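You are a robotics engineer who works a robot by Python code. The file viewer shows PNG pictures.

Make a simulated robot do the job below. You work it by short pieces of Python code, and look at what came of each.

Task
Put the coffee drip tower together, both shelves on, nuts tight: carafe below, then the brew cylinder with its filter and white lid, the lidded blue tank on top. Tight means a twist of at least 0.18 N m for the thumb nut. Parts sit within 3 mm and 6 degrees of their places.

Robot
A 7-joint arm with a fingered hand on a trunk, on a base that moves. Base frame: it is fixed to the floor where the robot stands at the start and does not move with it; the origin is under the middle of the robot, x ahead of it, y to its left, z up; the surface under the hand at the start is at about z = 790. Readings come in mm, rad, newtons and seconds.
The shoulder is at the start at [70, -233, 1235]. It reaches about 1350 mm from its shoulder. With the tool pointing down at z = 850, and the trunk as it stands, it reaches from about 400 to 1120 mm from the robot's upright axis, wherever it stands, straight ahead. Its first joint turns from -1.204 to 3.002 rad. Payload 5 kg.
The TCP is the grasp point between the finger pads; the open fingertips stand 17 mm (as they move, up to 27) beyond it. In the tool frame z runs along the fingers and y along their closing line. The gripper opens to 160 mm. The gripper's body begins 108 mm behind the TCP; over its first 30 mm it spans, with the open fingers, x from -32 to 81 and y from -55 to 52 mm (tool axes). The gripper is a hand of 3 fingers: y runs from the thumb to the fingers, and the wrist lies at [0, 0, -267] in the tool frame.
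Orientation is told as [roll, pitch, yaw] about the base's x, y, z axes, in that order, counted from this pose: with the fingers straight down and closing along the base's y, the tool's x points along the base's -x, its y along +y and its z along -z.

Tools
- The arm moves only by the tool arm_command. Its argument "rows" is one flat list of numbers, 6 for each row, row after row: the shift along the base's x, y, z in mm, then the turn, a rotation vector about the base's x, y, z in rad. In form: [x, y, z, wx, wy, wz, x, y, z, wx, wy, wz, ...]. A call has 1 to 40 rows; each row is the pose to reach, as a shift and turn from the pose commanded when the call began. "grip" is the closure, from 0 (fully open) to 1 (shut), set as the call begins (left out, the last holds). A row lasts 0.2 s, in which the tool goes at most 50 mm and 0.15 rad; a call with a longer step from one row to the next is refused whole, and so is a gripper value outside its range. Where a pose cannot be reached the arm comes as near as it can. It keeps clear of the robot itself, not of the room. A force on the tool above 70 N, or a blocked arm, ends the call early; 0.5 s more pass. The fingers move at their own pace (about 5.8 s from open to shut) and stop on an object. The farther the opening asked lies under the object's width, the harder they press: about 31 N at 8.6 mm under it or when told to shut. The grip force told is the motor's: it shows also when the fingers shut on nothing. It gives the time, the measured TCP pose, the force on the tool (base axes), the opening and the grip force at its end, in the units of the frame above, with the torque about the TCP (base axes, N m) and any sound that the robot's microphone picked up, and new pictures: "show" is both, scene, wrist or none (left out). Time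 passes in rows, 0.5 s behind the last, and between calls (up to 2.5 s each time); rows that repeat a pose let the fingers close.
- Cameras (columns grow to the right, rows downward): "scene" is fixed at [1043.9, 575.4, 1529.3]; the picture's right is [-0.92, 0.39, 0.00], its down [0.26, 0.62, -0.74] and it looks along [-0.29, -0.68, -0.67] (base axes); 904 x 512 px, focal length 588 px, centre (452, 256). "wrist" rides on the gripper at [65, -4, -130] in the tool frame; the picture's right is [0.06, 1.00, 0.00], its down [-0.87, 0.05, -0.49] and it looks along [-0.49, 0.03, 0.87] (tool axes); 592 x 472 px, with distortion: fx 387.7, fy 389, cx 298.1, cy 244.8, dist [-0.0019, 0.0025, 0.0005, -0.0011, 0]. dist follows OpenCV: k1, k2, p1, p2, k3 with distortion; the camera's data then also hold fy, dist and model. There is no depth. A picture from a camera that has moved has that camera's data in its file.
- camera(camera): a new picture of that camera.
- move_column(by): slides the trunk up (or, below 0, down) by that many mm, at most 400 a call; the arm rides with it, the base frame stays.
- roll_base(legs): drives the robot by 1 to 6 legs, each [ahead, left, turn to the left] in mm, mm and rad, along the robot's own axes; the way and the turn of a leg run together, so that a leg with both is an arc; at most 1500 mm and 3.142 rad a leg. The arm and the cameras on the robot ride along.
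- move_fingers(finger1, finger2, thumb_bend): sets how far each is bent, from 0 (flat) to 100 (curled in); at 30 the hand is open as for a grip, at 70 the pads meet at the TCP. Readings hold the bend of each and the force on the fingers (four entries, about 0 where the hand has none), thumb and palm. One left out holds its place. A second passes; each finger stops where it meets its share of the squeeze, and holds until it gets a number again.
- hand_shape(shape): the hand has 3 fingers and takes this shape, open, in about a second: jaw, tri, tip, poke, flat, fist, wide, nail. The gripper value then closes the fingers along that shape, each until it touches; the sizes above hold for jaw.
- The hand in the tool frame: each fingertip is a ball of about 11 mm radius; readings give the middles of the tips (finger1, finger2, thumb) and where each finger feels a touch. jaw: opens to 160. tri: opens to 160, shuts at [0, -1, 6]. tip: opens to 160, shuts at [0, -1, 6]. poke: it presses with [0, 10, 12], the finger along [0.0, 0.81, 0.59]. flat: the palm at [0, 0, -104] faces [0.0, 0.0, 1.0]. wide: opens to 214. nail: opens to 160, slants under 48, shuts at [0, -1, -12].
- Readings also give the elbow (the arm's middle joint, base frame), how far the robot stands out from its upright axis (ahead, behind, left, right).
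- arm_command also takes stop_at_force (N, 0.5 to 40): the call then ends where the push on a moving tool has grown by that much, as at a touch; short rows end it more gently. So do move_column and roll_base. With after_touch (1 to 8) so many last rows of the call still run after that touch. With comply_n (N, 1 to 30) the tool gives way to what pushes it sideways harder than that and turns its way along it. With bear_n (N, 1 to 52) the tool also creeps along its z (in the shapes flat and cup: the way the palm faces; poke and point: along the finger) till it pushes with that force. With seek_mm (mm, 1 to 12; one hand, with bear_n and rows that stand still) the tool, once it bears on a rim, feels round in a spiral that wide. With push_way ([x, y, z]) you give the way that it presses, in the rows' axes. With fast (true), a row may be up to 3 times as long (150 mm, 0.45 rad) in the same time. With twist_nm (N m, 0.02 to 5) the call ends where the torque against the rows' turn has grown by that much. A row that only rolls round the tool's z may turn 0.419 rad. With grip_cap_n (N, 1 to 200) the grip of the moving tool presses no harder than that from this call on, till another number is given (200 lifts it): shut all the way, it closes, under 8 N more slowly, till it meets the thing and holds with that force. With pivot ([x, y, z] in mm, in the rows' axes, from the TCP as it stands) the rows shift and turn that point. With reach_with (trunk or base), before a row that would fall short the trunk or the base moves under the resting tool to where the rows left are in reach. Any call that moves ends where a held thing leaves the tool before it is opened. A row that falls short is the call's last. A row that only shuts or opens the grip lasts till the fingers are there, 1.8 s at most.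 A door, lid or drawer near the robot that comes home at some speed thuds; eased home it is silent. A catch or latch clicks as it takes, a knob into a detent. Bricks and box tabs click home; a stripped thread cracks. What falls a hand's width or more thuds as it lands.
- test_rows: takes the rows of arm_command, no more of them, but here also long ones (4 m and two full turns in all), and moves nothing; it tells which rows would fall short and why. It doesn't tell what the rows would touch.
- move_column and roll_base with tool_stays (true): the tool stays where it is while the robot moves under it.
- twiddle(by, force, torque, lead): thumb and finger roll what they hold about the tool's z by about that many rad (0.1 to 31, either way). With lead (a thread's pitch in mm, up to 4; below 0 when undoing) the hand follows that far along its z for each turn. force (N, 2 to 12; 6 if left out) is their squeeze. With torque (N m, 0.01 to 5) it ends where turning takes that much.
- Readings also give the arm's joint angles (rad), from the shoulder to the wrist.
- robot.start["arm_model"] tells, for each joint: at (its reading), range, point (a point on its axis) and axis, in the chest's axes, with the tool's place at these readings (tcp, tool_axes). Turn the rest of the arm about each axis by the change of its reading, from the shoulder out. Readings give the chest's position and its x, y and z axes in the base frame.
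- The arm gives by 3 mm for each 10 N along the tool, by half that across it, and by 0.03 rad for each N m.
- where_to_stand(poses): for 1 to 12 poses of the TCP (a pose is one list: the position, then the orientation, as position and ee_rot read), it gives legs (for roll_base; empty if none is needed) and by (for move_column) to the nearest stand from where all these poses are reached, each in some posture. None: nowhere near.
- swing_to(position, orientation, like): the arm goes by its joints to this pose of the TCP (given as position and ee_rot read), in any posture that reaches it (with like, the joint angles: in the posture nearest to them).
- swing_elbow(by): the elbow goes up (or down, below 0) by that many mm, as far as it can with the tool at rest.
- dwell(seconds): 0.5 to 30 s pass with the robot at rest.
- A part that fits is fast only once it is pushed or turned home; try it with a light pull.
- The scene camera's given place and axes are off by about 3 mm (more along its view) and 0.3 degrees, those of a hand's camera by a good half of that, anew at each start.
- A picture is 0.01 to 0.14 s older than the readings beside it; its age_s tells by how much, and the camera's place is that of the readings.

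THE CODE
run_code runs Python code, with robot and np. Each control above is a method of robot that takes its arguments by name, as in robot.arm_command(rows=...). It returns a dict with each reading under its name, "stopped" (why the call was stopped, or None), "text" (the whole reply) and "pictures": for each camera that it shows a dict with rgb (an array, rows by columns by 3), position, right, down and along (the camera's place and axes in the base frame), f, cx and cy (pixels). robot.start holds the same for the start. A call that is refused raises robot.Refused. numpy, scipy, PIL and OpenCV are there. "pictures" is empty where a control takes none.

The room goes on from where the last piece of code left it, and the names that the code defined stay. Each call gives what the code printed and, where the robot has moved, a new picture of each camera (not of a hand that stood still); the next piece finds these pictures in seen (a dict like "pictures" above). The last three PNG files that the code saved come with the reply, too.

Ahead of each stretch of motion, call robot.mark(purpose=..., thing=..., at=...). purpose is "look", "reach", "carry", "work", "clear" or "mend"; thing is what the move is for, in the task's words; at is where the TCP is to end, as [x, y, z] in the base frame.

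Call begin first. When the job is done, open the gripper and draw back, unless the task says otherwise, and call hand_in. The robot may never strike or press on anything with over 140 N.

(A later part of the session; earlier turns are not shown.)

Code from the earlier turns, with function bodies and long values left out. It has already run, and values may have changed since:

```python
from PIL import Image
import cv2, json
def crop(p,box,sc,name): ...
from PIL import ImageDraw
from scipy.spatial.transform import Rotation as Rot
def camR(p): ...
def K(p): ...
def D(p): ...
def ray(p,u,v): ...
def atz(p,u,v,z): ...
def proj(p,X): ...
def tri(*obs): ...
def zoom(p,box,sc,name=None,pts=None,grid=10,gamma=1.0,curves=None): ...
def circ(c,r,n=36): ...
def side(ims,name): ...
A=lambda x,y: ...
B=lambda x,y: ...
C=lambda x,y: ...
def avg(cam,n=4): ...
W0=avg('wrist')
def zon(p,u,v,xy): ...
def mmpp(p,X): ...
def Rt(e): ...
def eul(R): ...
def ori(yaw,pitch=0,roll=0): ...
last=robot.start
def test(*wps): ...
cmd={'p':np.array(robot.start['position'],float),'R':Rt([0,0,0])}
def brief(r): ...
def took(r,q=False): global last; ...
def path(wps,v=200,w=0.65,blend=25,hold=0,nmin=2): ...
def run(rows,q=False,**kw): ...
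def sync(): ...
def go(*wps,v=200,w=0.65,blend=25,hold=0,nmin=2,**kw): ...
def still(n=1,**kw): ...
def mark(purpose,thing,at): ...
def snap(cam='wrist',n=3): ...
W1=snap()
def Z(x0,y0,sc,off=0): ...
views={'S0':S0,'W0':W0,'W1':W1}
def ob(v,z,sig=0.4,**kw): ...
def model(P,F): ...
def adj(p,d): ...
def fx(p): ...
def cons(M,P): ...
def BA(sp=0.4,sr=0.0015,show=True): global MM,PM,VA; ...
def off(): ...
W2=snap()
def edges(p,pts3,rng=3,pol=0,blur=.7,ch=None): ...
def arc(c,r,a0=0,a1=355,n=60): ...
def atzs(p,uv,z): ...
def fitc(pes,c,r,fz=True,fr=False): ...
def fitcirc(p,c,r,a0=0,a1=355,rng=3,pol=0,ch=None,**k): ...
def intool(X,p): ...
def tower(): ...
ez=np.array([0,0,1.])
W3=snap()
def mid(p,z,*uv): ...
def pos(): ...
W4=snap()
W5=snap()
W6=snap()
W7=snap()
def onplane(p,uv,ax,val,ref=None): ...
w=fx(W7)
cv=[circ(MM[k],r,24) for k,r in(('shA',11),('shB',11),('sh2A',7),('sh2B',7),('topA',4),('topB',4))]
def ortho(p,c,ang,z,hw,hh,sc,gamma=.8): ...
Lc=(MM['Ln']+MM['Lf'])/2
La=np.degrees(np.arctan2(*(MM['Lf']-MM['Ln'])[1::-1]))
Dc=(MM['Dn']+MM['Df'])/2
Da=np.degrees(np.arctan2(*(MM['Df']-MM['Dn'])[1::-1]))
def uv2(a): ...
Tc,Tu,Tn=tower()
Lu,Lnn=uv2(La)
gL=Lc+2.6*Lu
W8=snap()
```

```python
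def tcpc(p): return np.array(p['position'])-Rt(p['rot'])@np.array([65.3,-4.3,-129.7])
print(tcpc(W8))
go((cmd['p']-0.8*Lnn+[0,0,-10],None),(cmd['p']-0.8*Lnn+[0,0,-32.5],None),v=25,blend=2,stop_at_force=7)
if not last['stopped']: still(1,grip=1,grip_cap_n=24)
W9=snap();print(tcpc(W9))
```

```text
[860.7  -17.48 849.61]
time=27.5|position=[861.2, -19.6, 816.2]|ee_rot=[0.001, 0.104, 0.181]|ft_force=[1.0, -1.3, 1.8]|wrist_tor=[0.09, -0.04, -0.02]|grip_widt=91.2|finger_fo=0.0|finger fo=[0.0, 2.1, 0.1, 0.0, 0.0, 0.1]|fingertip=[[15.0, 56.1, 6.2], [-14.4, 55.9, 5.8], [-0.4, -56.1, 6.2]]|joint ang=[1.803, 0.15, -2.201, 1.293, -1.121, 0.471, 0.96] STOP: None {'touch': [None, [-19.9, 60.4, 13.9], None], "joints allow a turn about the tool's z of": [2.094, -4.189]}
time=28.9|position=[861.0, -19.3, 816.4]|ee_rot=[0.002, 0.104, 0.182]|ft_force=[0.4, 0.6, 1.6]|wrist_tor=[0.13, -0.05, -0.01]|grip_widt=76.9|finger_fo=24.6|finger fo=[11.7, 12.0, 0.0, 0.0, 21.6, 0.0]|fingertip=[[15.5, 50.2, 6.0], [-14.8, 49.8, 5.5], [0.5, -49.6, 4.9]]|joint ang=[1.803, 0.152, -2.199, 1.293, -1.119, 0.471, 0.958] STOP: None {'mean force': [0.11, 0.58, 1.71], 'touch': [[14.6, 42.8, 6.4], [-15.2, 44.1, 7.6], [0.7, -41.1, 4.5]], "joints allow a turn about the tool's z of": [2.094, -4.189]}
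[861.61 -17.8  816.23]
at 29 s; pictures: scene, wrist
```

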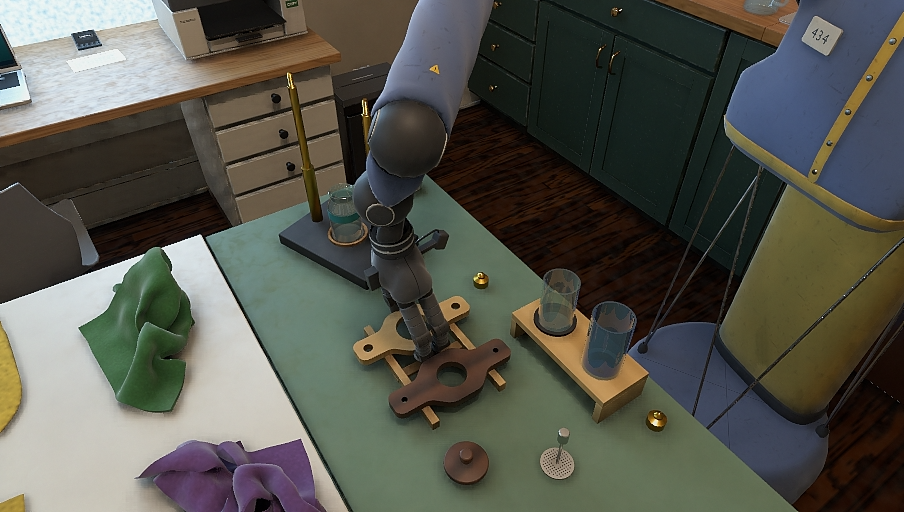

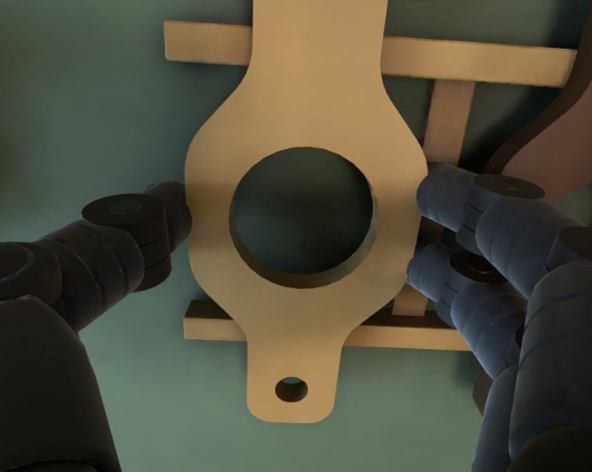

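```python
def shelfpose(p,c,a,rb,rs,z,rng=6):
    w=fx(p);u,n=uv2(a);c=np.array([c[0],c[1],z])
    A=fitcirc(w,c,rb,rng=rng,pol=-1,ch=(1,0,0));B=fitcirc(w,c+80*u,rs,rng=rng,pol=-1,ch=(1,0,0));return A,B
print(shelfpose(W8,Lc,La,27.5,7.3,PM['zsh']));A9=shelfpose(W9,Lc,La,27.5,7.3,PM['zsh']);print(A9)
mark('carry','lower shelf',Tc+2.6*Tu+946*ez)
go((cmd['p']+[0,0,70],None),v=110)
W10=snap()
side([zoom(W9,(160,100,450,440),2.3,grid=20),zoom(W10,(160,100,450,440),2.3,grid=20)],'a.png')
```

```text
((array([859.58, -17.43, 816.87]), np.float64(25.77), 0.36), (array([937.55,  -2.88, 816.87]), np.float64(9.75), 0.4))
((array([860.42, -19.01, 816.87]), np.float64(27.85), 0.51), (array([938.74,  -1.7 , 816.87]), np.float64(9.14), 0.38))
time=30.4|position=[861.5, -19.4, 885.3]|ee_rot=[-0.003, 0.103, 0.182]|ft_force=[0.3, 0.2, -1.0]|wrist_tor=[-0.01, 0.06, -0.01]|grip_widt=76.6|finger_fo=23.7|finger fo=[12.0, 11.4, 0.1, 0.0, 23.1, 0.1]|fingertip=[[15.5, 50.2, 6.0], [-14.8, 49.8, 5.5], [0.5, -49.6, 4.9]]|joint ang=[1.883, 0.157, -2.18, 1.312, -1.175, 0.527, 0.949] STOP: None {'touch': [[14.3, 43.5, 6.3], [-13.8, 41.8, 5.6], [1.0, -41.1, 4.9]], "joints allow a turn about the tool's z of": [2.094, -4.189]}
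at 30 s; pictures: scene, wrist, a.png
```

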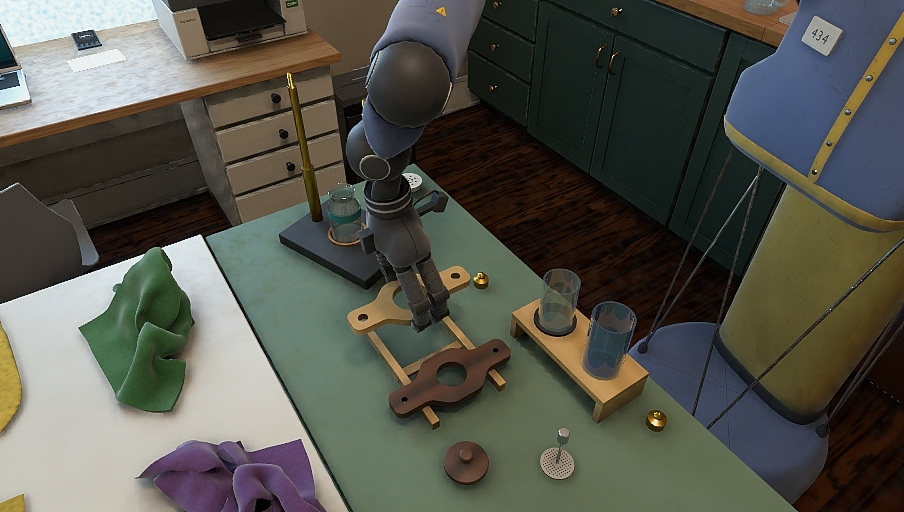

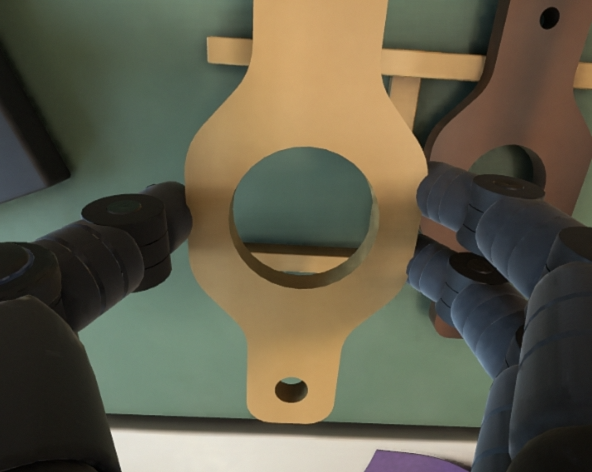

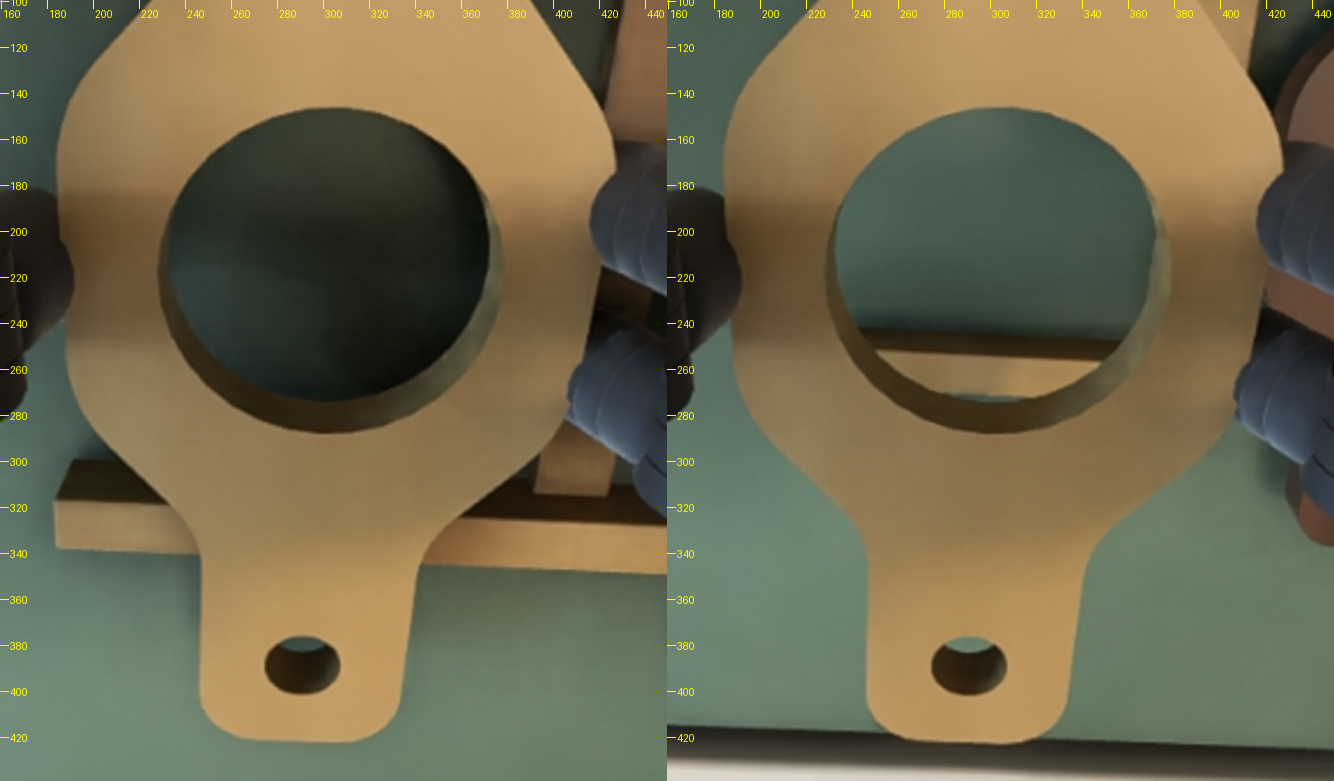

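```python
def shelfpose(p,c,a,rb,rs,z,rng=6):
    w=fx(p);u,n=uv2(a);c=np.array([c[0],c[1],z])
    A=fitcirc(w,c,rb,rng=rng,pol=1,ch=(1,0,0));B=fitcirc(w,c+80*u,rs,rng=rng,pol=1,ch=(1,0,0));return A,B
print(shelfpose(W8,Lc,La,27.5,7.3,PM['zsh']));A9=shelfpose(W9,Lc,La,27.5,7.3,PM['zsh']);print(A9)
def incam(X,w): return camR(w)@(np.array(X)-w['position'])
def fromcam(x,w): return w['position']+camR(w).T@x
hc,hf=incam(A9[0][0],fx(W9)),incam(A9[1][0],fx(W9))
c,f=fromcam(hc,fx(W10)),fromcam(hf,fx(W10));ang=np.degrees(np.arctan2(*(f-c)[1::-1]));print(c,f,ang,cmd['p'])
dyaw=PM['yaw']-ang;Rz=Rot.from_euler('z',dyaw,degrees=True).as_matrix()
Rg=Rz@cmd['R'];pg=Tc+ez*(1113.4+12.5+9)+Rz@(cmd['p']-c);print(pg,dyaw)
wps=[(cmd['p']+[5,-15,190],ori(La+dyaw*.25,6)),((872,-85,1160),ori(La+dyaw*.5,6)),(pg+[0,0,30],Rg),(pg,Rg)]
print(test(*wps))
go(*wps,v=170,blend=22,hold=2)
W11=snap();S11=snap('scene')
def rep(p):
    w=fx(p);c,f=fromcam(hc,w),fromcam(hf,w);n=2*c-f
    print('near',[(n-Tc)@Tu+80,(n-Tc)@Tn,n[2]]*np.ones(3),'far',[(f-Tc)@Tu-80,(f-Tc)@Tn,f[2]]*np.ones(3));return n,f
rep(W11)
```

```text
((array([859.15, -17.92, 816.87]), np.float64(27.75), 0.09), (array([937.92,  -3.42, 816.87]), np.float64(7.41), 0.02))
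((array([859.55, -16.09, 816.87]), np.float64(27.85), 0.11), (array([938.64,  -1.69, 816.87]), np.float64(7.47), 0.11))
[859.26 -16.2  886.07] [938.39  -2.02 886.1 ] 10.160458989844537 [861.68 -17.95 886.5 ]
[ 891.47 -283.89 1135.33] -68.35500399385937
every row is in reach
fingertips at the last pose, as now bent (base frame): [[926.0, -244.0, 1132.0], [942.0, -269.0, 1129.0], [850.0, -309.0, 1131.0]]
time=34.9|position=[890.2, -285.3, 1134.1]|ee_rot=[-0.003, 0.109, -1.015]|ft_force=[-0.6, 0.0, -1.5]|wrist_tor=[-0.01, 0.01, -0.01]|grip_widt=76.6|finger_fo=23.9|finger fo=[11.8, 11.3, 0.1, 0.0, 23.1, 0.0]|fingertip=[[15.5, 50.2, 6.0], [-14.8, 49.8, 5.5], [0.5, -49.6, 4.9]]|joint ang=[2.218, 0.435, -2.354, 1.274, -1.295, 0.798, 1.719] STOP: None {'mean force': [-0.15, 0.01, -0.72], 'touch': [[13.5, 42.7, 5.8], [-13.5, 42.4, 6.2], [0.6, -40.7, 5.0]], "joints allow a turn about the tool's z of": [1.222, -4.887]}
near [   0.85   -1.28 1134.71] far [   1.64   -1.13 1134.33]
at 35 s; pictures: scene, wrist
```

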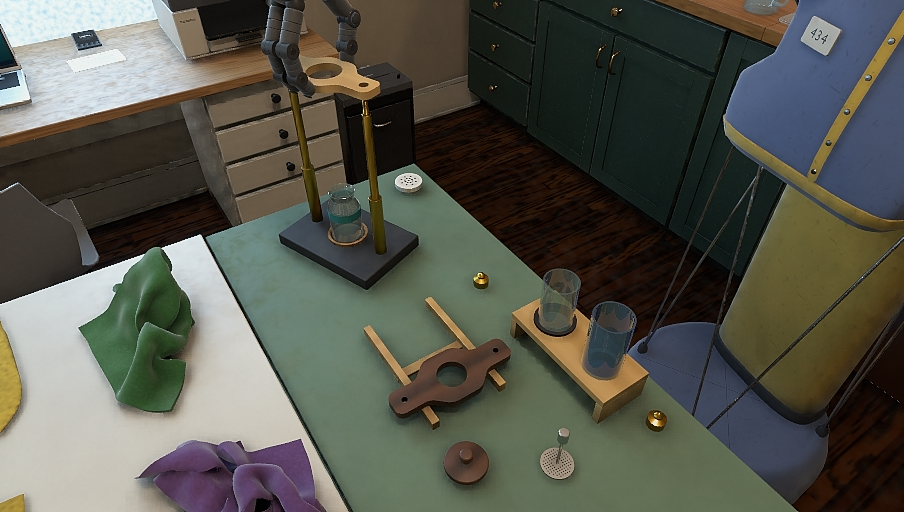

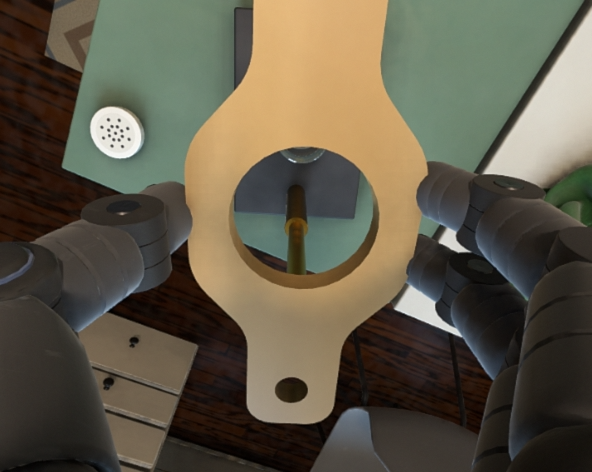

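```python
def chk(W,S,name='a.png',rs=7.4):
    n,f=rep(W);cv=[circ(n,rs,16),circ(f,rs,24),circ(MM['topA'],3,10),circ(MM['topB'],3,14),circ(MM['shB'],11,24)]
    side([zoom(fx(S),(345,70,390,125),12,curves=cv,gamma=.8),zoom(fx(W),(265,360,320,420),10,curves=cv,gamma=.7),zoom(fx(W),(275,180,320,280),6,curves=cv,gamma=.7)],name)
chk(W11,S11)
```

```text
near [   0.85   -1.28 1134.71] far [   1.64   -1.13 1134.33]
at 35 s; pictures: a.png
```

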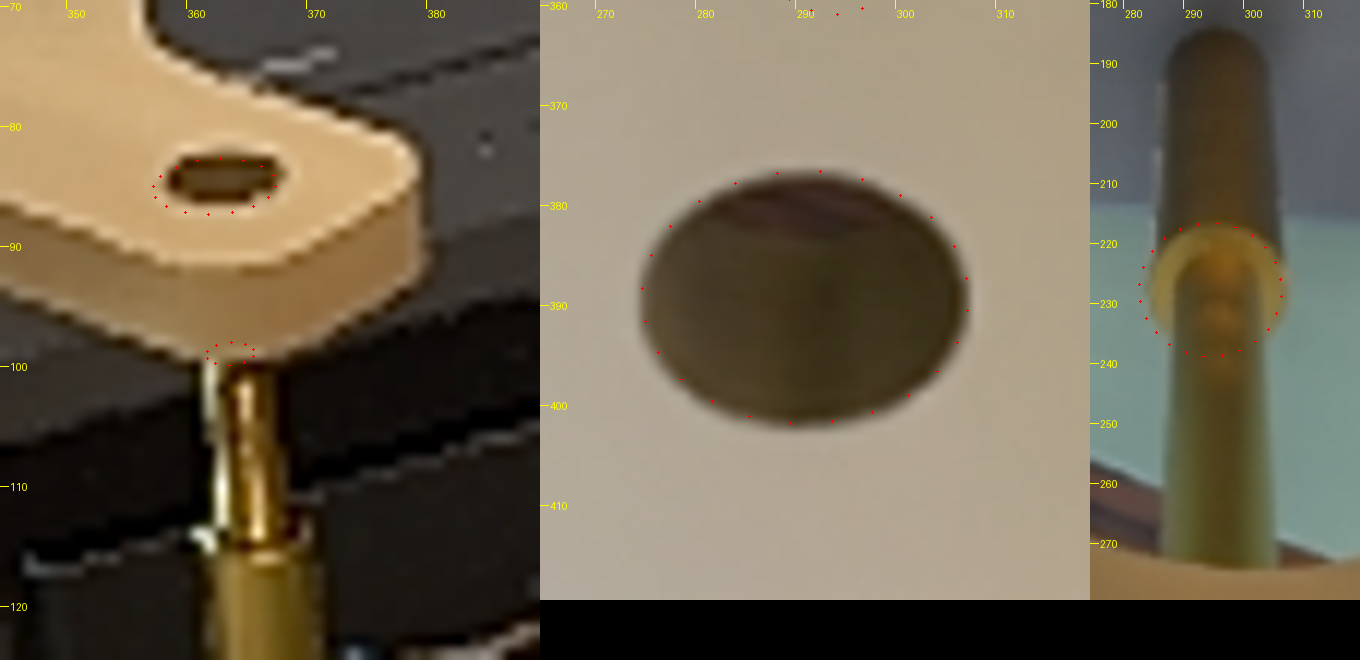

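```python
def rz(d): return Rot.from_euler('z',d,degrees=True).as_matrix()
Rn=rz(-0.2)@cmd['R'];p=cmd['p']+1.8*Tn-1.0*Tu
go((p-6*ez,Rn),(p-23*ez,Rn),v=22,blend=2,hold=1,stop_at_force=5)
W12=snap();S12=snap('scene');chk(W12,S12)
```

```text
time=37.2|position=[892.4, -282.8, 1113.3]|ee_rot=[-0.002, 0.106, -1.012]|ft_force=[0.1, 0.3, -0.4]|wrist_tor=[0.04, -0.02, -0.02]|grip_widt=76.6|finger_fo=24.1|finger fo=[11.9, 11.2, 0.1, 0.1, 23.1, 0.0]|fingertip=[[15.5, 50.2, 6.0], [-14.8, 49.8, 5.5], [0.5, -49.6, 4.9]]|joint ang=[2.194, 0.447, -2.34, 1.29, -1.278, 0.768, 1.737] STOP: None {'touch': [[14.5, 42.9, 5.5], [-14.0, 42.3, 6.7], [-0.2, -41.5, 6.0]], "joints allow a turn about the tool's z of": [1.222, -4.887]}
near [   0.1     0.22 1113.38] far [   0.89    0.59 1113.2 ]
at 37 s; pictures: scene, wrist, a.png
```

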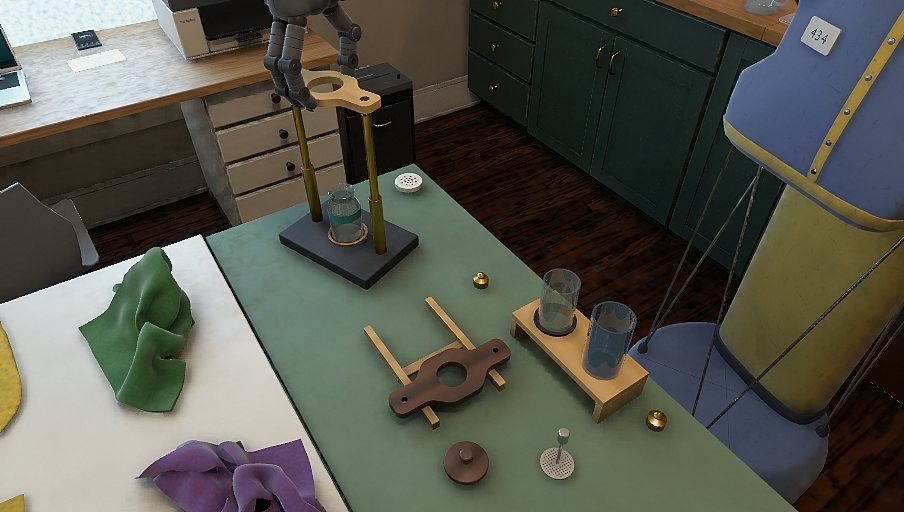

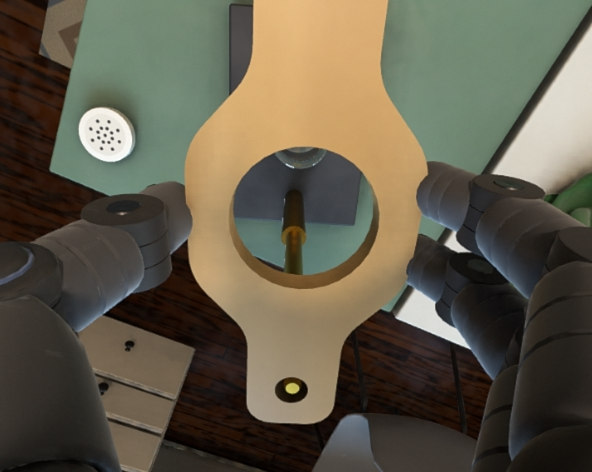

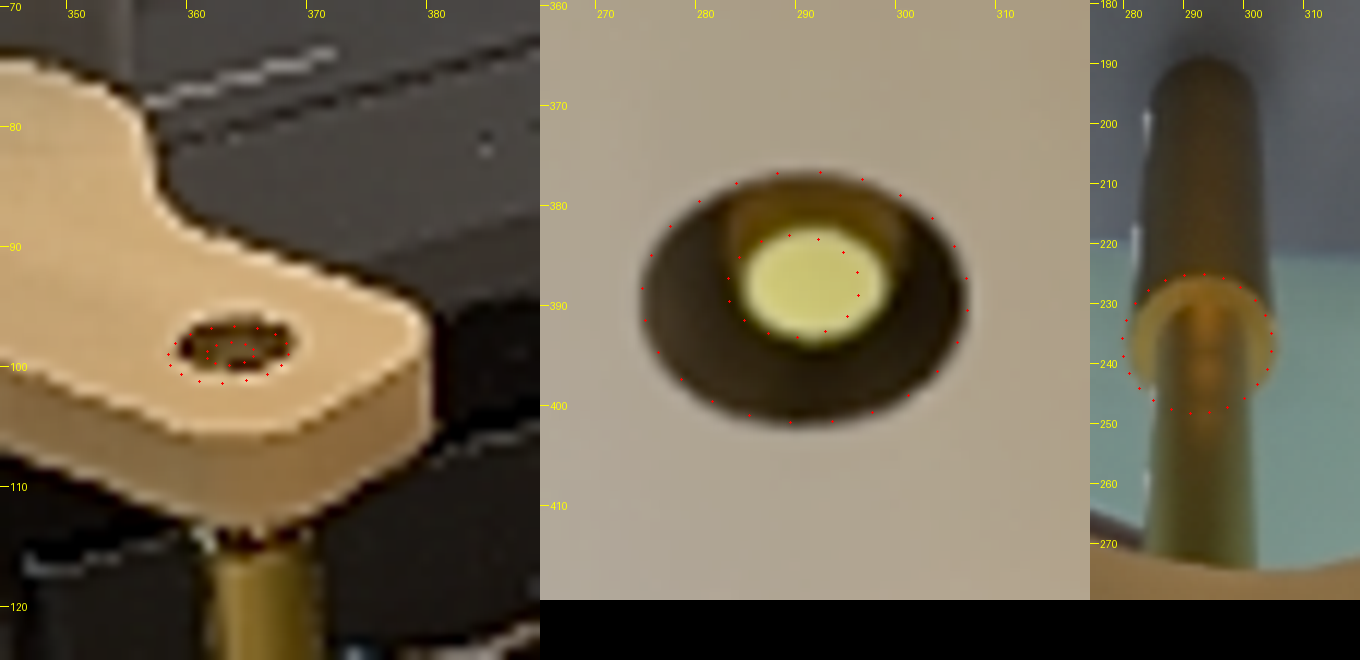

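```python
p=cmd['p']+0.5*Tn-0.4*Tu
go((p-5*ez,None),(p-80*ez,None),v=25,blend=2,hold=2,stop_at_force=8)
W13=snap();S13=snap('scene');rep(W13)
```

```text
time=41.6|position=[892.1, -283.4, 1031.5]|ee_rot=[-0.002, 0.106, -1.012]|ft_force=[0.5, 0.3, -0.5]|wrist_tor=[-0.01, 0.01, 0.01]|grip_widt=76.5|finger_fo=23.5|finger fo=[12.1, 11.7, 0.1, 0.0, 23.5, 0.0]|fingertip=[[15.5, 50.2, 6.0], [-14.8, 49.4, 6.0], [-0.7, -50.5, 4.7]]|joint ang=[2.105, 0.483, -2.311, 1.34, -1.203, 0.668, 1.801] STOP: None {'mean force': [0.03, -0.46, -0.56], 'touch': [[14.1, 42.1, 5.4], [-14.0, 42.1, 5.6], [0.4, -40.8, 5.7]], "joints allow a turn about the tool's z of": [1.222, -4.887]}
near [   1.07    1.01 1032.82] far [   1.86    1.53 1032.45]
at 42 s; pictures: scene, wrist
```

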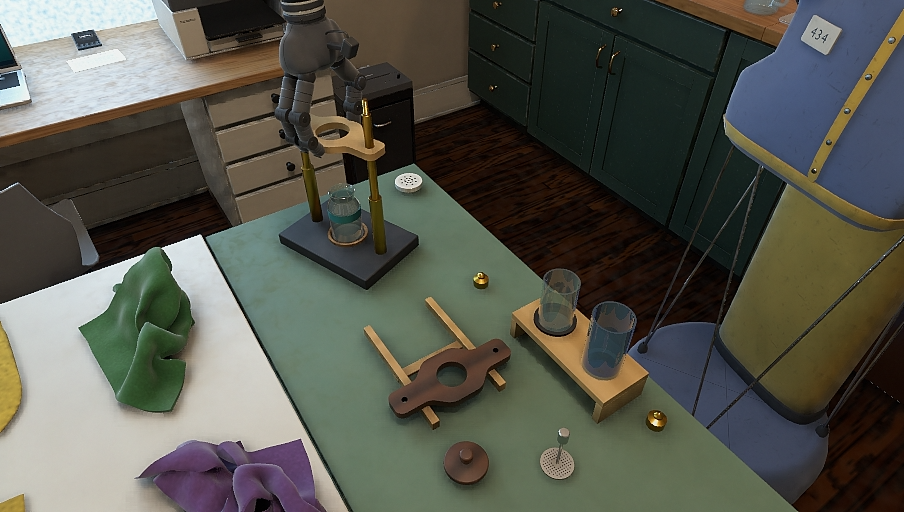

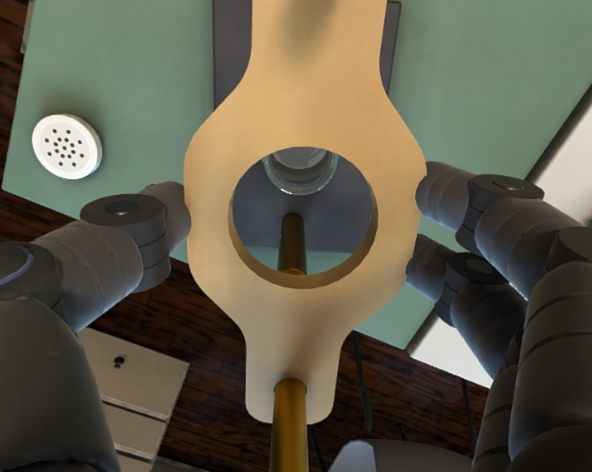

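```python
p=cmd['p']-0.5*Tn-0.4*Tu
go((p-91*ez,None),v=25,hold=2,stop_at_force=7)
W14=snap();S14=snap('scene');rep(W14)
zoom(S14,(275,60,405,260),5,'a.png',gamma=.7,grid=20)
```

```text
time=46.6|position=[891.9, -282.6, 944.7]|ee_rot=[-0.003, 0.109, -1.01]|ft_force=[0.0, 1.2, -0.1]|wrist_tor=[0.03, -0.02, 0.01]|grip_widt=76.5|finger_fo=24.2|finger fo=[12.6, 11.9, 0.0, 0.0, 23.8, 0.1]|fingertip=[[15.3, 49.3, 5.9], [-14.8, 49.4, 6.0], [-0.7, -50.5, 4.7]]|joint ang=[1.986, 0.517, -2.26, 1.356, -1.161, 0.557, 1.822] STOP: stopped in row 23: the force on the tool changed by as much as was asked; the commanded pose now lies on the row's line, as far along as the tool got {'mean force': [2.26, -0.78, 5.15], 'touch': [[14.0, 42.0, 6.1], [-14.1, 41.6, 6.3], [0.7, -41.5, 4.8]], "joints allow a turn about the tool's z of": [1.222, -4.887], 'stopped in row 23': "the force on the tool changed by as much as was asked; the commanded pose now lies on the row's line, as far along as the tool got"}
near [ -0.13   1.38 944.22] far [  0.67   1.71 943.87]
at 47 s; pictures: scene, wrist, a.png
```

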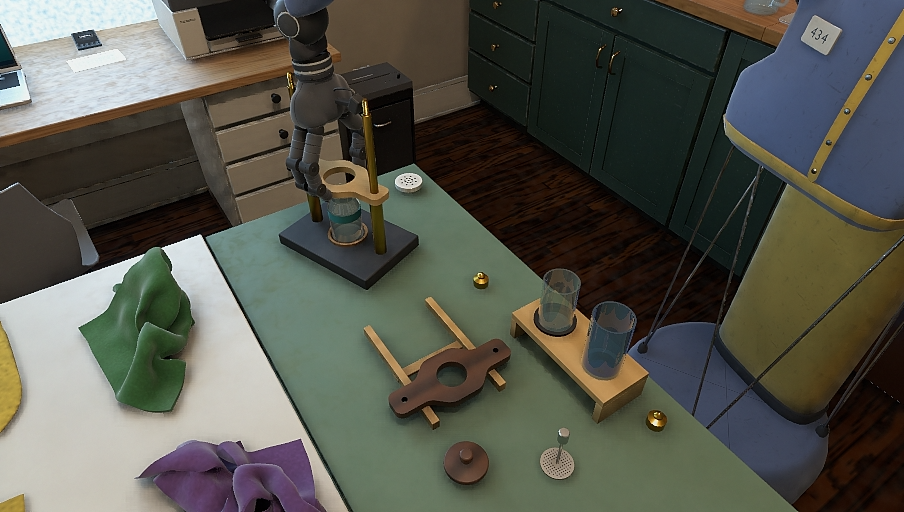

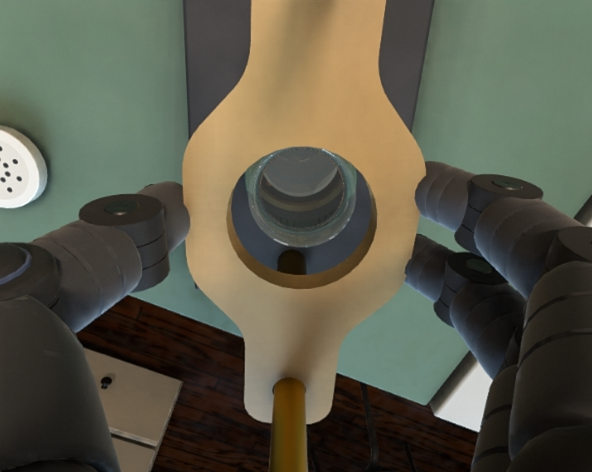

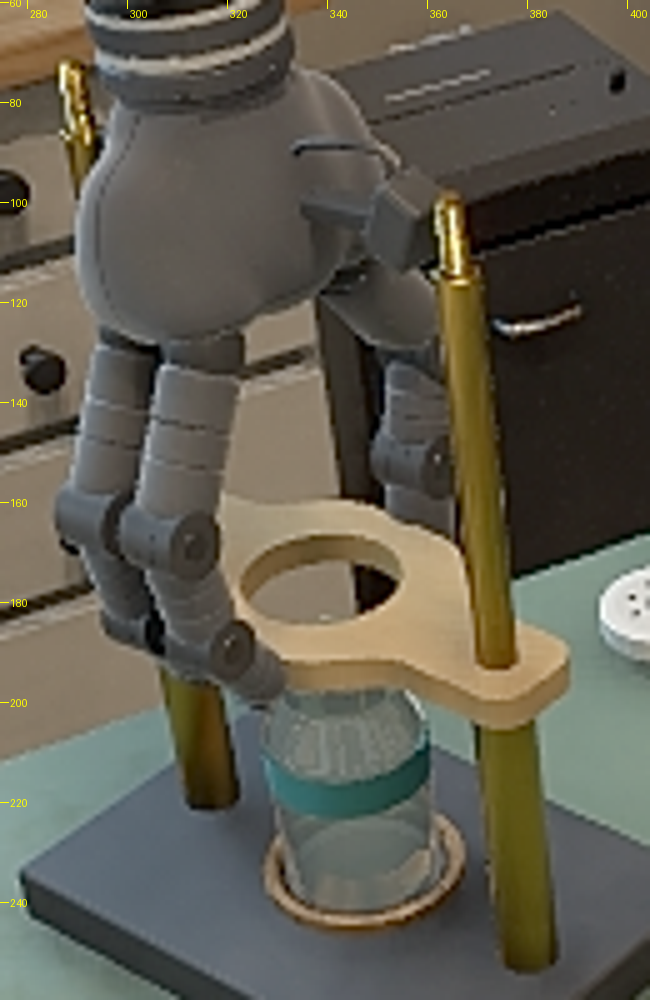

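```python
mark('clear','lower shelf',Tc-150*Tn+1010*ez)
still(3,grip=0.40)
print(MM['cyl'])
cy=MM['cyl'].copy()
p=cmd['p']+2*Tu
mark('reach','brew cylinder',(cy[0],cy[1],914))
go((p+55*ez,None),(p-150*Tn+70*ez,ori(-56,6)),((690,-200,1020),ori(-50,3)),((cy[0],cy[1]-10,1005),ori(-45)),((cy[0],cy[1],958),ori(-45)),v=190,blend=16,hold=2)
W15=snap();S15=snap('scene');print(tcpc(W15))
w=fx(W15);a=fitcirc(w,cy,27.2,rng=6);print(a)
zoom(w,(190,60,410,300),4,'a.png',curves=[circ(*a[:2])],grid=20)
```

```text
time=48.2|position=[891.9, -282.8, 944.2]|ee_rot=[-0.001, 0.106, -1.01]|ft_force=[0.4, -0.1, 0.7]|wrist_tor=[0.01, 0.01, 0.02]|grip_widt=94.0|finger_fo=0.0|finger fo=[0.1, 0.1, 0.0, 0.1, 0.0, 0.0]|fingertip=[[14.9, 58.6, 6.4], [-14.7, 58.9, 5.9], [-0.5, -60.8, 4.4]]|joint ang=[1.986, 0.517, -2.26, 1.354, -1.162, 0.557, 1.822] STOP: None {'mean force': [0.09, 0.24, 0.59], "joints allow a turn about the tool's z of": [1.222, -4.887]}
[658.25  77.66 925.61]
time=52.9|position=[659.2, 77.1, 955.7]|ee_rot=[-0.003, -0.002, -0.787]|ft_force=[-1.1, -0.3, 0.5]|wrist_tor=[-0.02, 0.01, -0.01]|grip_widt=94.1|finger_fo=0.1|finger fo=[0.0, 0.0, 0.1, 0.1, 0.0, 0.1]|fingertip=[[14.9, 58.6, 6.4], [-14.7, 58.9, 5.9], [-0.5, -60.8, 4.4]]|joint ang=[2.033, 0.197, -2.007, 1.881, -1.115, 0.339, 2.447] STOP: None {'mean force': [0.19, 0.18, -0.6], "joints allow a turn about the tool's z of": [0.524, -5.585]}
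[657.75  76.73 956.22]
(array([658.22,  77.05, 925.61]), np.float64(26.37), 0.47)
at 53 s; pictures: scene, wrist, a.png
```

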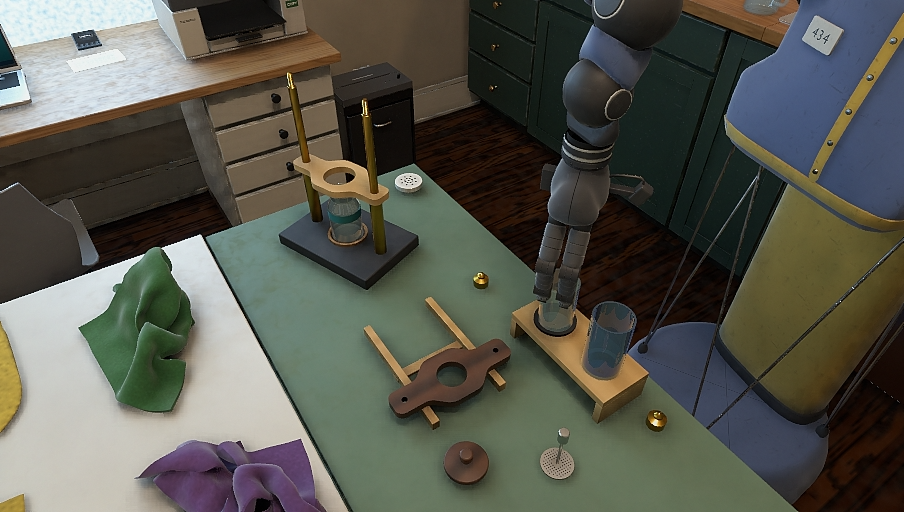

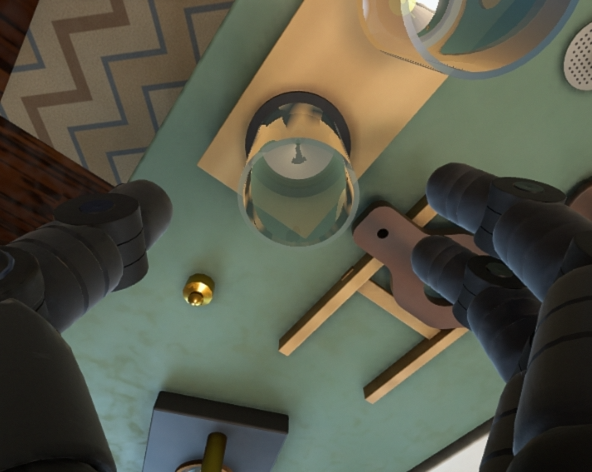

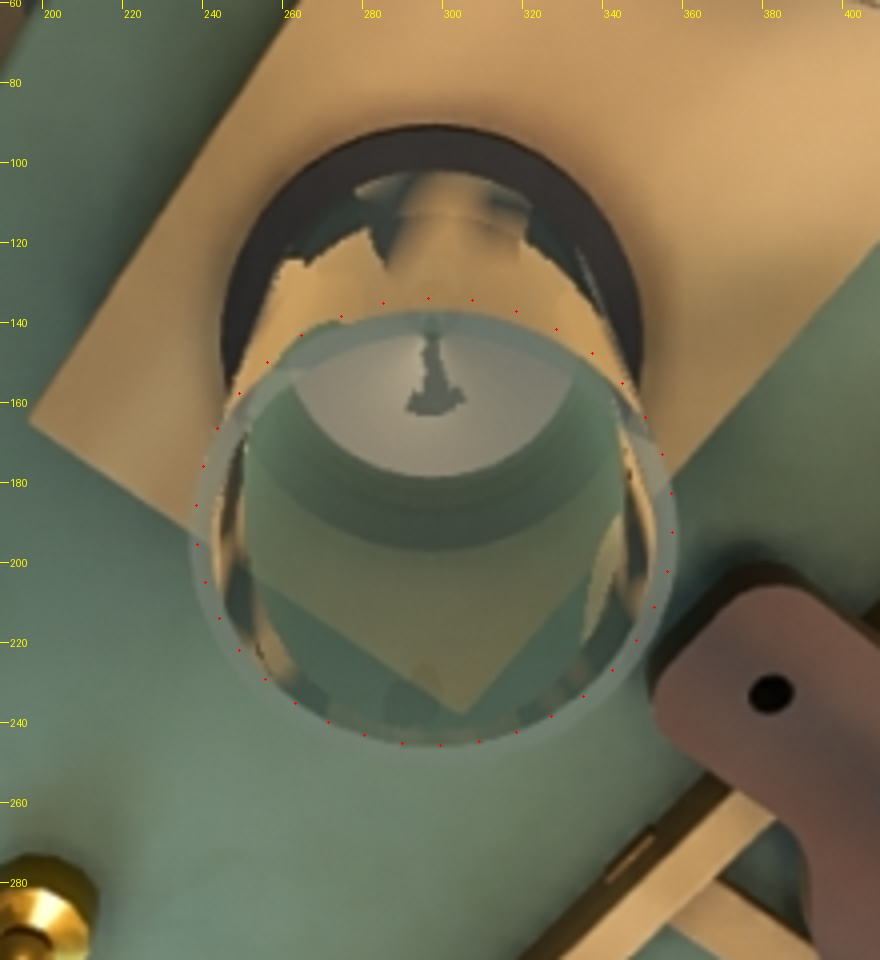

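```python
col=fitcirc(w,(658,77.5,844),33,rng=3);print(col,intool(col[0],W15))
rimo=[(298,136.8),(236.5,192),(359.3,192),(298,250.3)];rimi=[(298,142.5),(297,245.8),(242.3,193),(353.5,193)]
for z in (924,925.6,927.5): print(fitc([(w,rimo)],(658,77,z),27),fitc([(w,rimi)],(658,77,z),25))
print(atz(w,196.4,164.7,MM['k1'][2]),MM['k1'])
print(fitcirc(VA['W0'],(658,77.5,844),33,160,340,rng=2),fitcirc(VA['S0'],(658,77.5,843),33,-30,150,rng=2))
```

```text
(array([659.68,  75.48, 844.  ]), np.float64(33.47), 0.29) [ -1.26  -0.48 111.7 ]
(array([659.89,  75.41, 924.  ]), np.float64(27.48), 0.19) (array([659.93,  75.38, 924.  ]), np.float64(24.91), 0.14)
(array([659.39,  75.85, 925.6 ]), np.float64(27.21), 0.19) (array([659.42,  75.82, 925.6 ]), np.float64(24.67), 0.14)
(array([658.79,  76.38, 927.5 ]), np.float64(26.89), 0.19) (array([658.82,  76.35, 927.5 ]), np.float64(24.38), 0.14)
[625.04  18.34 841.12] [713.05  37.19 841.12]
(array([659.14,  76.27, 844.  ]), np.float64(32.8), 0.07) (array([660.  ,  79.12, 843.  ]), np.float64(32.95), 0.11)
at 53 s; pictures: none, as the robot has not moved
```

```python
allW=[W0,W1,W2,W3,W4,W5,W6,W7,W8,W9,W10,W11,W12,W13,W14,W15]
mo=np.array([intool(p['position'],p) for p in allW]);print(mo.mean(0),mo.std(0))
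Rm=Rot.from_matrix([camR(p)@Rt(p['rot']) for p in allW]).mean().as_matrix();mnt=mo.mean(0)
def toolcam(p):
    q=dict(p);q['position']=mnt;q['right'],q['down'],q['along']=Rm;return fx(q)
def tcpc(p): return np.array(p['position'])-camR(p).T@Rm@mnt
def ball(w,c,r):
    d=np.array(c)-w['position'];d/=np.linalg.norm(d);a=np.cross(d,[0,1,0]);a/=np.linalg.norm(a);b=np.cross(d,a);t=np.linspace(0,6.28,40)
    return np.array(c)+r*(np.outer(np.cos(t),a)+np.outer(np.sin(t),b))
ims=[]
for p in (W7,W8):
    t=toolcam(p);cv=[ball(t,c,9.5) for c in p['tips']]
    ims+=[zoom(t,(120,165,205,255),4,curves=cv,gamma=.6,grid=20),zoom(t,(380,150,480,300),4,curves=cv,gamma=.6,grid=20)]
side(ims,'a.png')
```

```text
[  65.41   -4.28 -129.21] [0.85 0.72 0.81]
at 53 s; pictures: a.png
```

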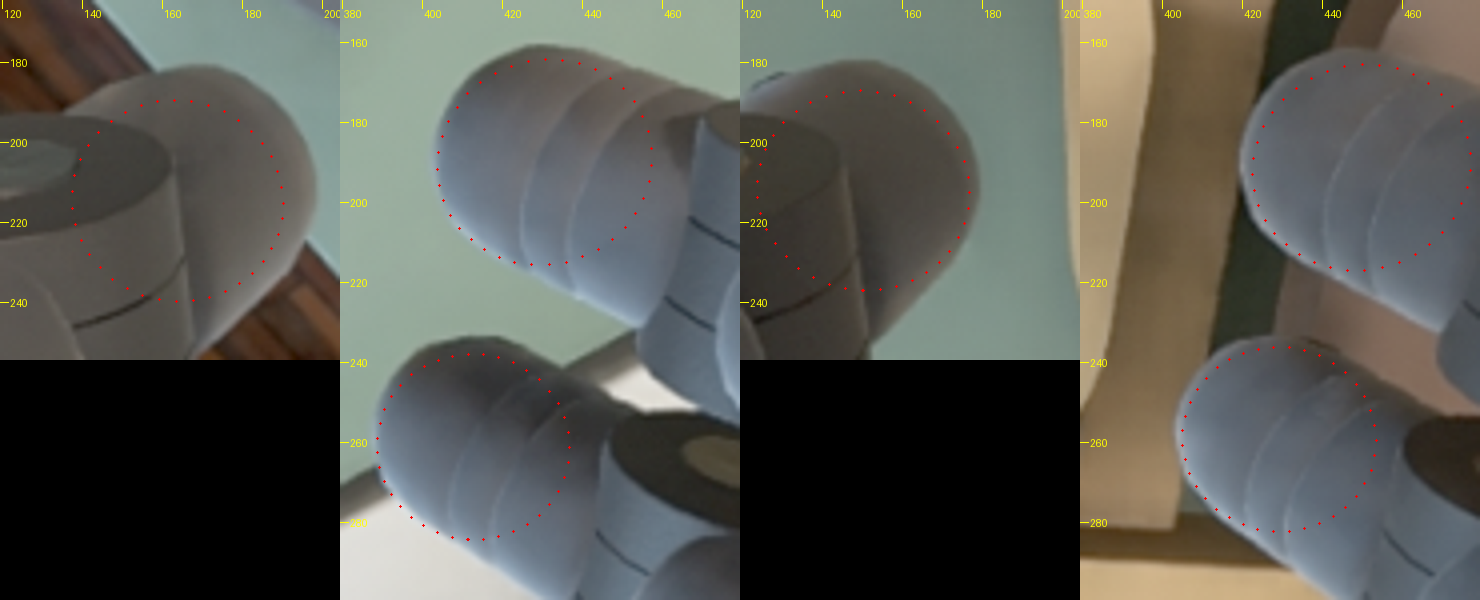

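```python
def ctool(X,p): return Rm.T@(camR(p)@(np.array(X)-p['position']))+mnt
e=ctool((659.5,75.7,925.3),W15);print(e)
d=cmd['R']@np.array([e[0]-.6,e[1]-1,0])
go((cmd['p']+d-12*ez,None),(cmd['p']+d-44*ez,None),v=50,blend=3,grip=0.58)
W16=snap();w=fx(W16)
zoom(w,(180,90,430,340),4,'a.png',curves=[circ((659.5,75.7,925.3),27.3)],grid=20)
```

```text
[-1.51  0.42 31.54]
time=54.6|position=[661.1, 75.6, 913.0]|ee_rot=[-0.003, -0.002, -0.787]|ft_force=[-0.1, 0.9, 0.0]|wrist_tor=[0.0, 0.0, 0.03]|grip_widt=66.9|finger_fo=0.0|finger fo=[0.0, 0.0, 0.0, 0.1, 0.1, 0.1]|fingertip=[[14.4, 44.3, 5.6], [-14.5, 44.0, 6.1], [0.4, -44.3, 4.3]]|joint ang=[1.976, 0.192, -2.03, 1.874, -1.101, 0.279, 2.442] STOP: None {"joints allow a turn about the tool's z of": [0.524, -5.585]}
at 55 s; pictures: scene, wrist, a.png
```

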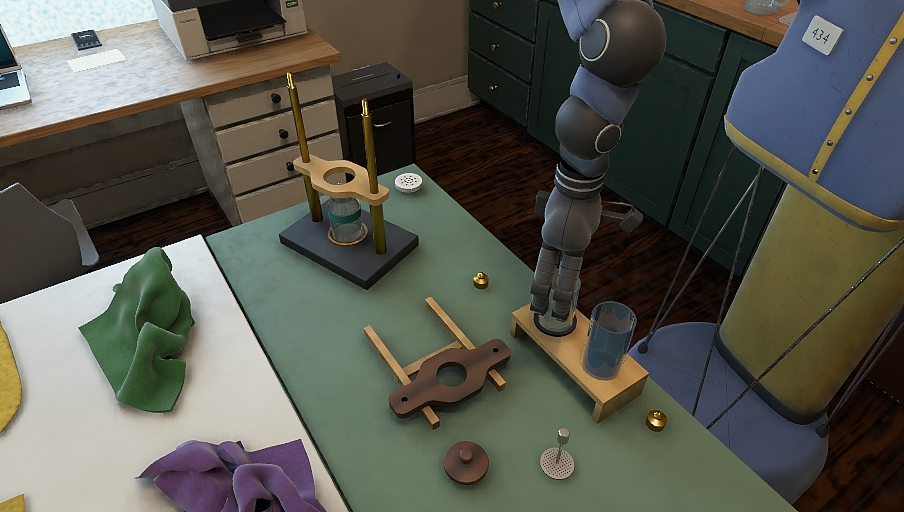

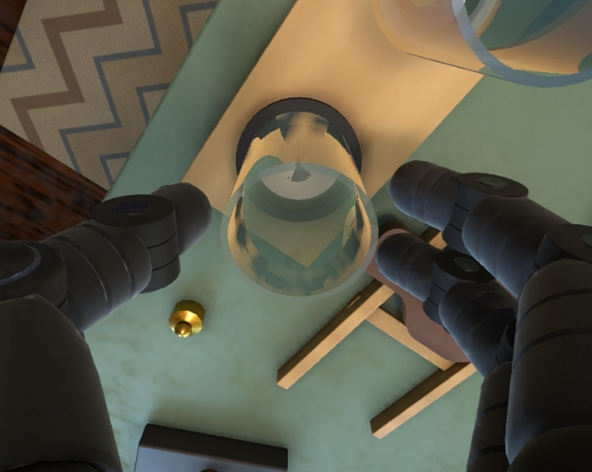

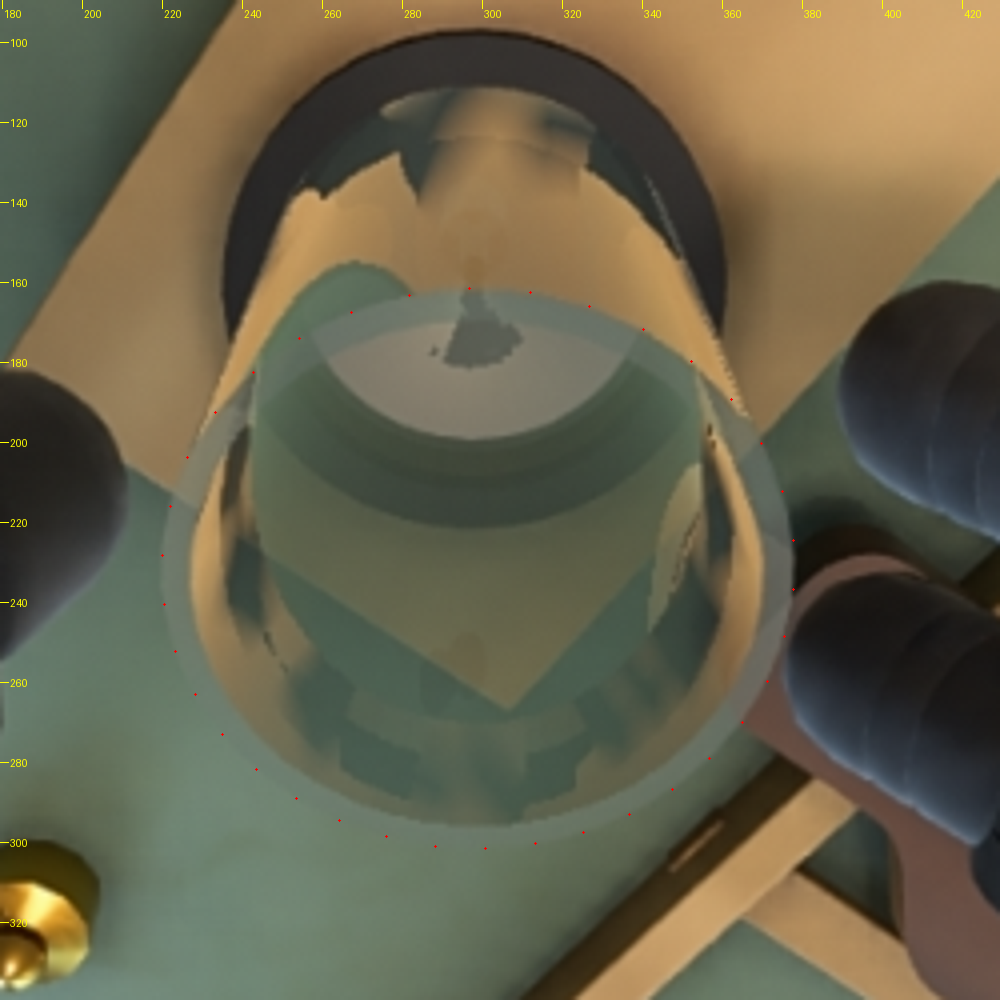

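```python
print(ctool((659.5,75.7,925.3),W16))
still(1,grip=1,grip_cap_n=9)
W17=snap()
mark('carry','brew cylinder',Tc+1016*ez)
go((cmd['p']+[0,0,80],None),v=70)
W18=snap();S18=snap('scene')
side([zoom(W17,(180,80,430,340),2.7,grid=20),zoom(W18,(180,80,430,340),2.7,grid=20)],'a.png')
zoom(S18,(520,215,610,345),8,'b.png',gamma=.8)
```

```text
[  1.17   0.54 -11.38]
time=56.5|position=[661.1, 75.6, 913.0]|ee_rot=[-0.001, -0.002, -0.787]|ft_force=[0.1, 0.2, -0.7]|wrist_tor=[0.0, -0.02, -0.01]|grip_widt=47.2|finger_fo=8.8|finger fo=[3.6, 3.3, 0.0, 0.0, 6.9, 0.0]|fingertip=[[15.2, 31.7, 6.3], [-15.0, 30.7, 6.3], [0.3, -37.2, 4.3]]|joint ang=[1.976, 0.192, -2.03, 1.876, -1.101, 0.279, 2.442] STOP: None {'mean force': [0.28, 0.13, 0.14], 'touch': [[12.2, 23.9, 6.4], [-12.4, 23.0, 5.1], [0.4, -25.7, 4.5]], "joints allow a turn about the tool's z of": [0.524, -5.585]}
time=58.6|position=[660.2, 73.3, 994.2]|ee_rot=[-0.001, -0.002, -0.787]|ft_force=[0.2, 0.5, -1.2]|wrist_tor=[0.02, 0.01, 0.02]|grip_widt=46.2|finger_fo=9.1|finger fo=[3.8, 3.1, 0.1, 0.1, 6.9, 0.0]|fingertip=[[15.9, 30.7, 5.4], [-14.9, 30.2, 5.2], [0.3, -37.2, 4.3]]|joint ang=[2.077, 0.211, -1.984, 1.881, -1.14, 0.389, 2.436] STOP: None {'touch': [[12.4, 23.8, 6.3], [-11.7, 21.8, 5.3], [-0.4, -27.8, 4.4]], "joints allow a turn about the tool's z of": [0.524, -5.585]}
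at 59 s; pictures: scene, wrist, a.png, b.png
```

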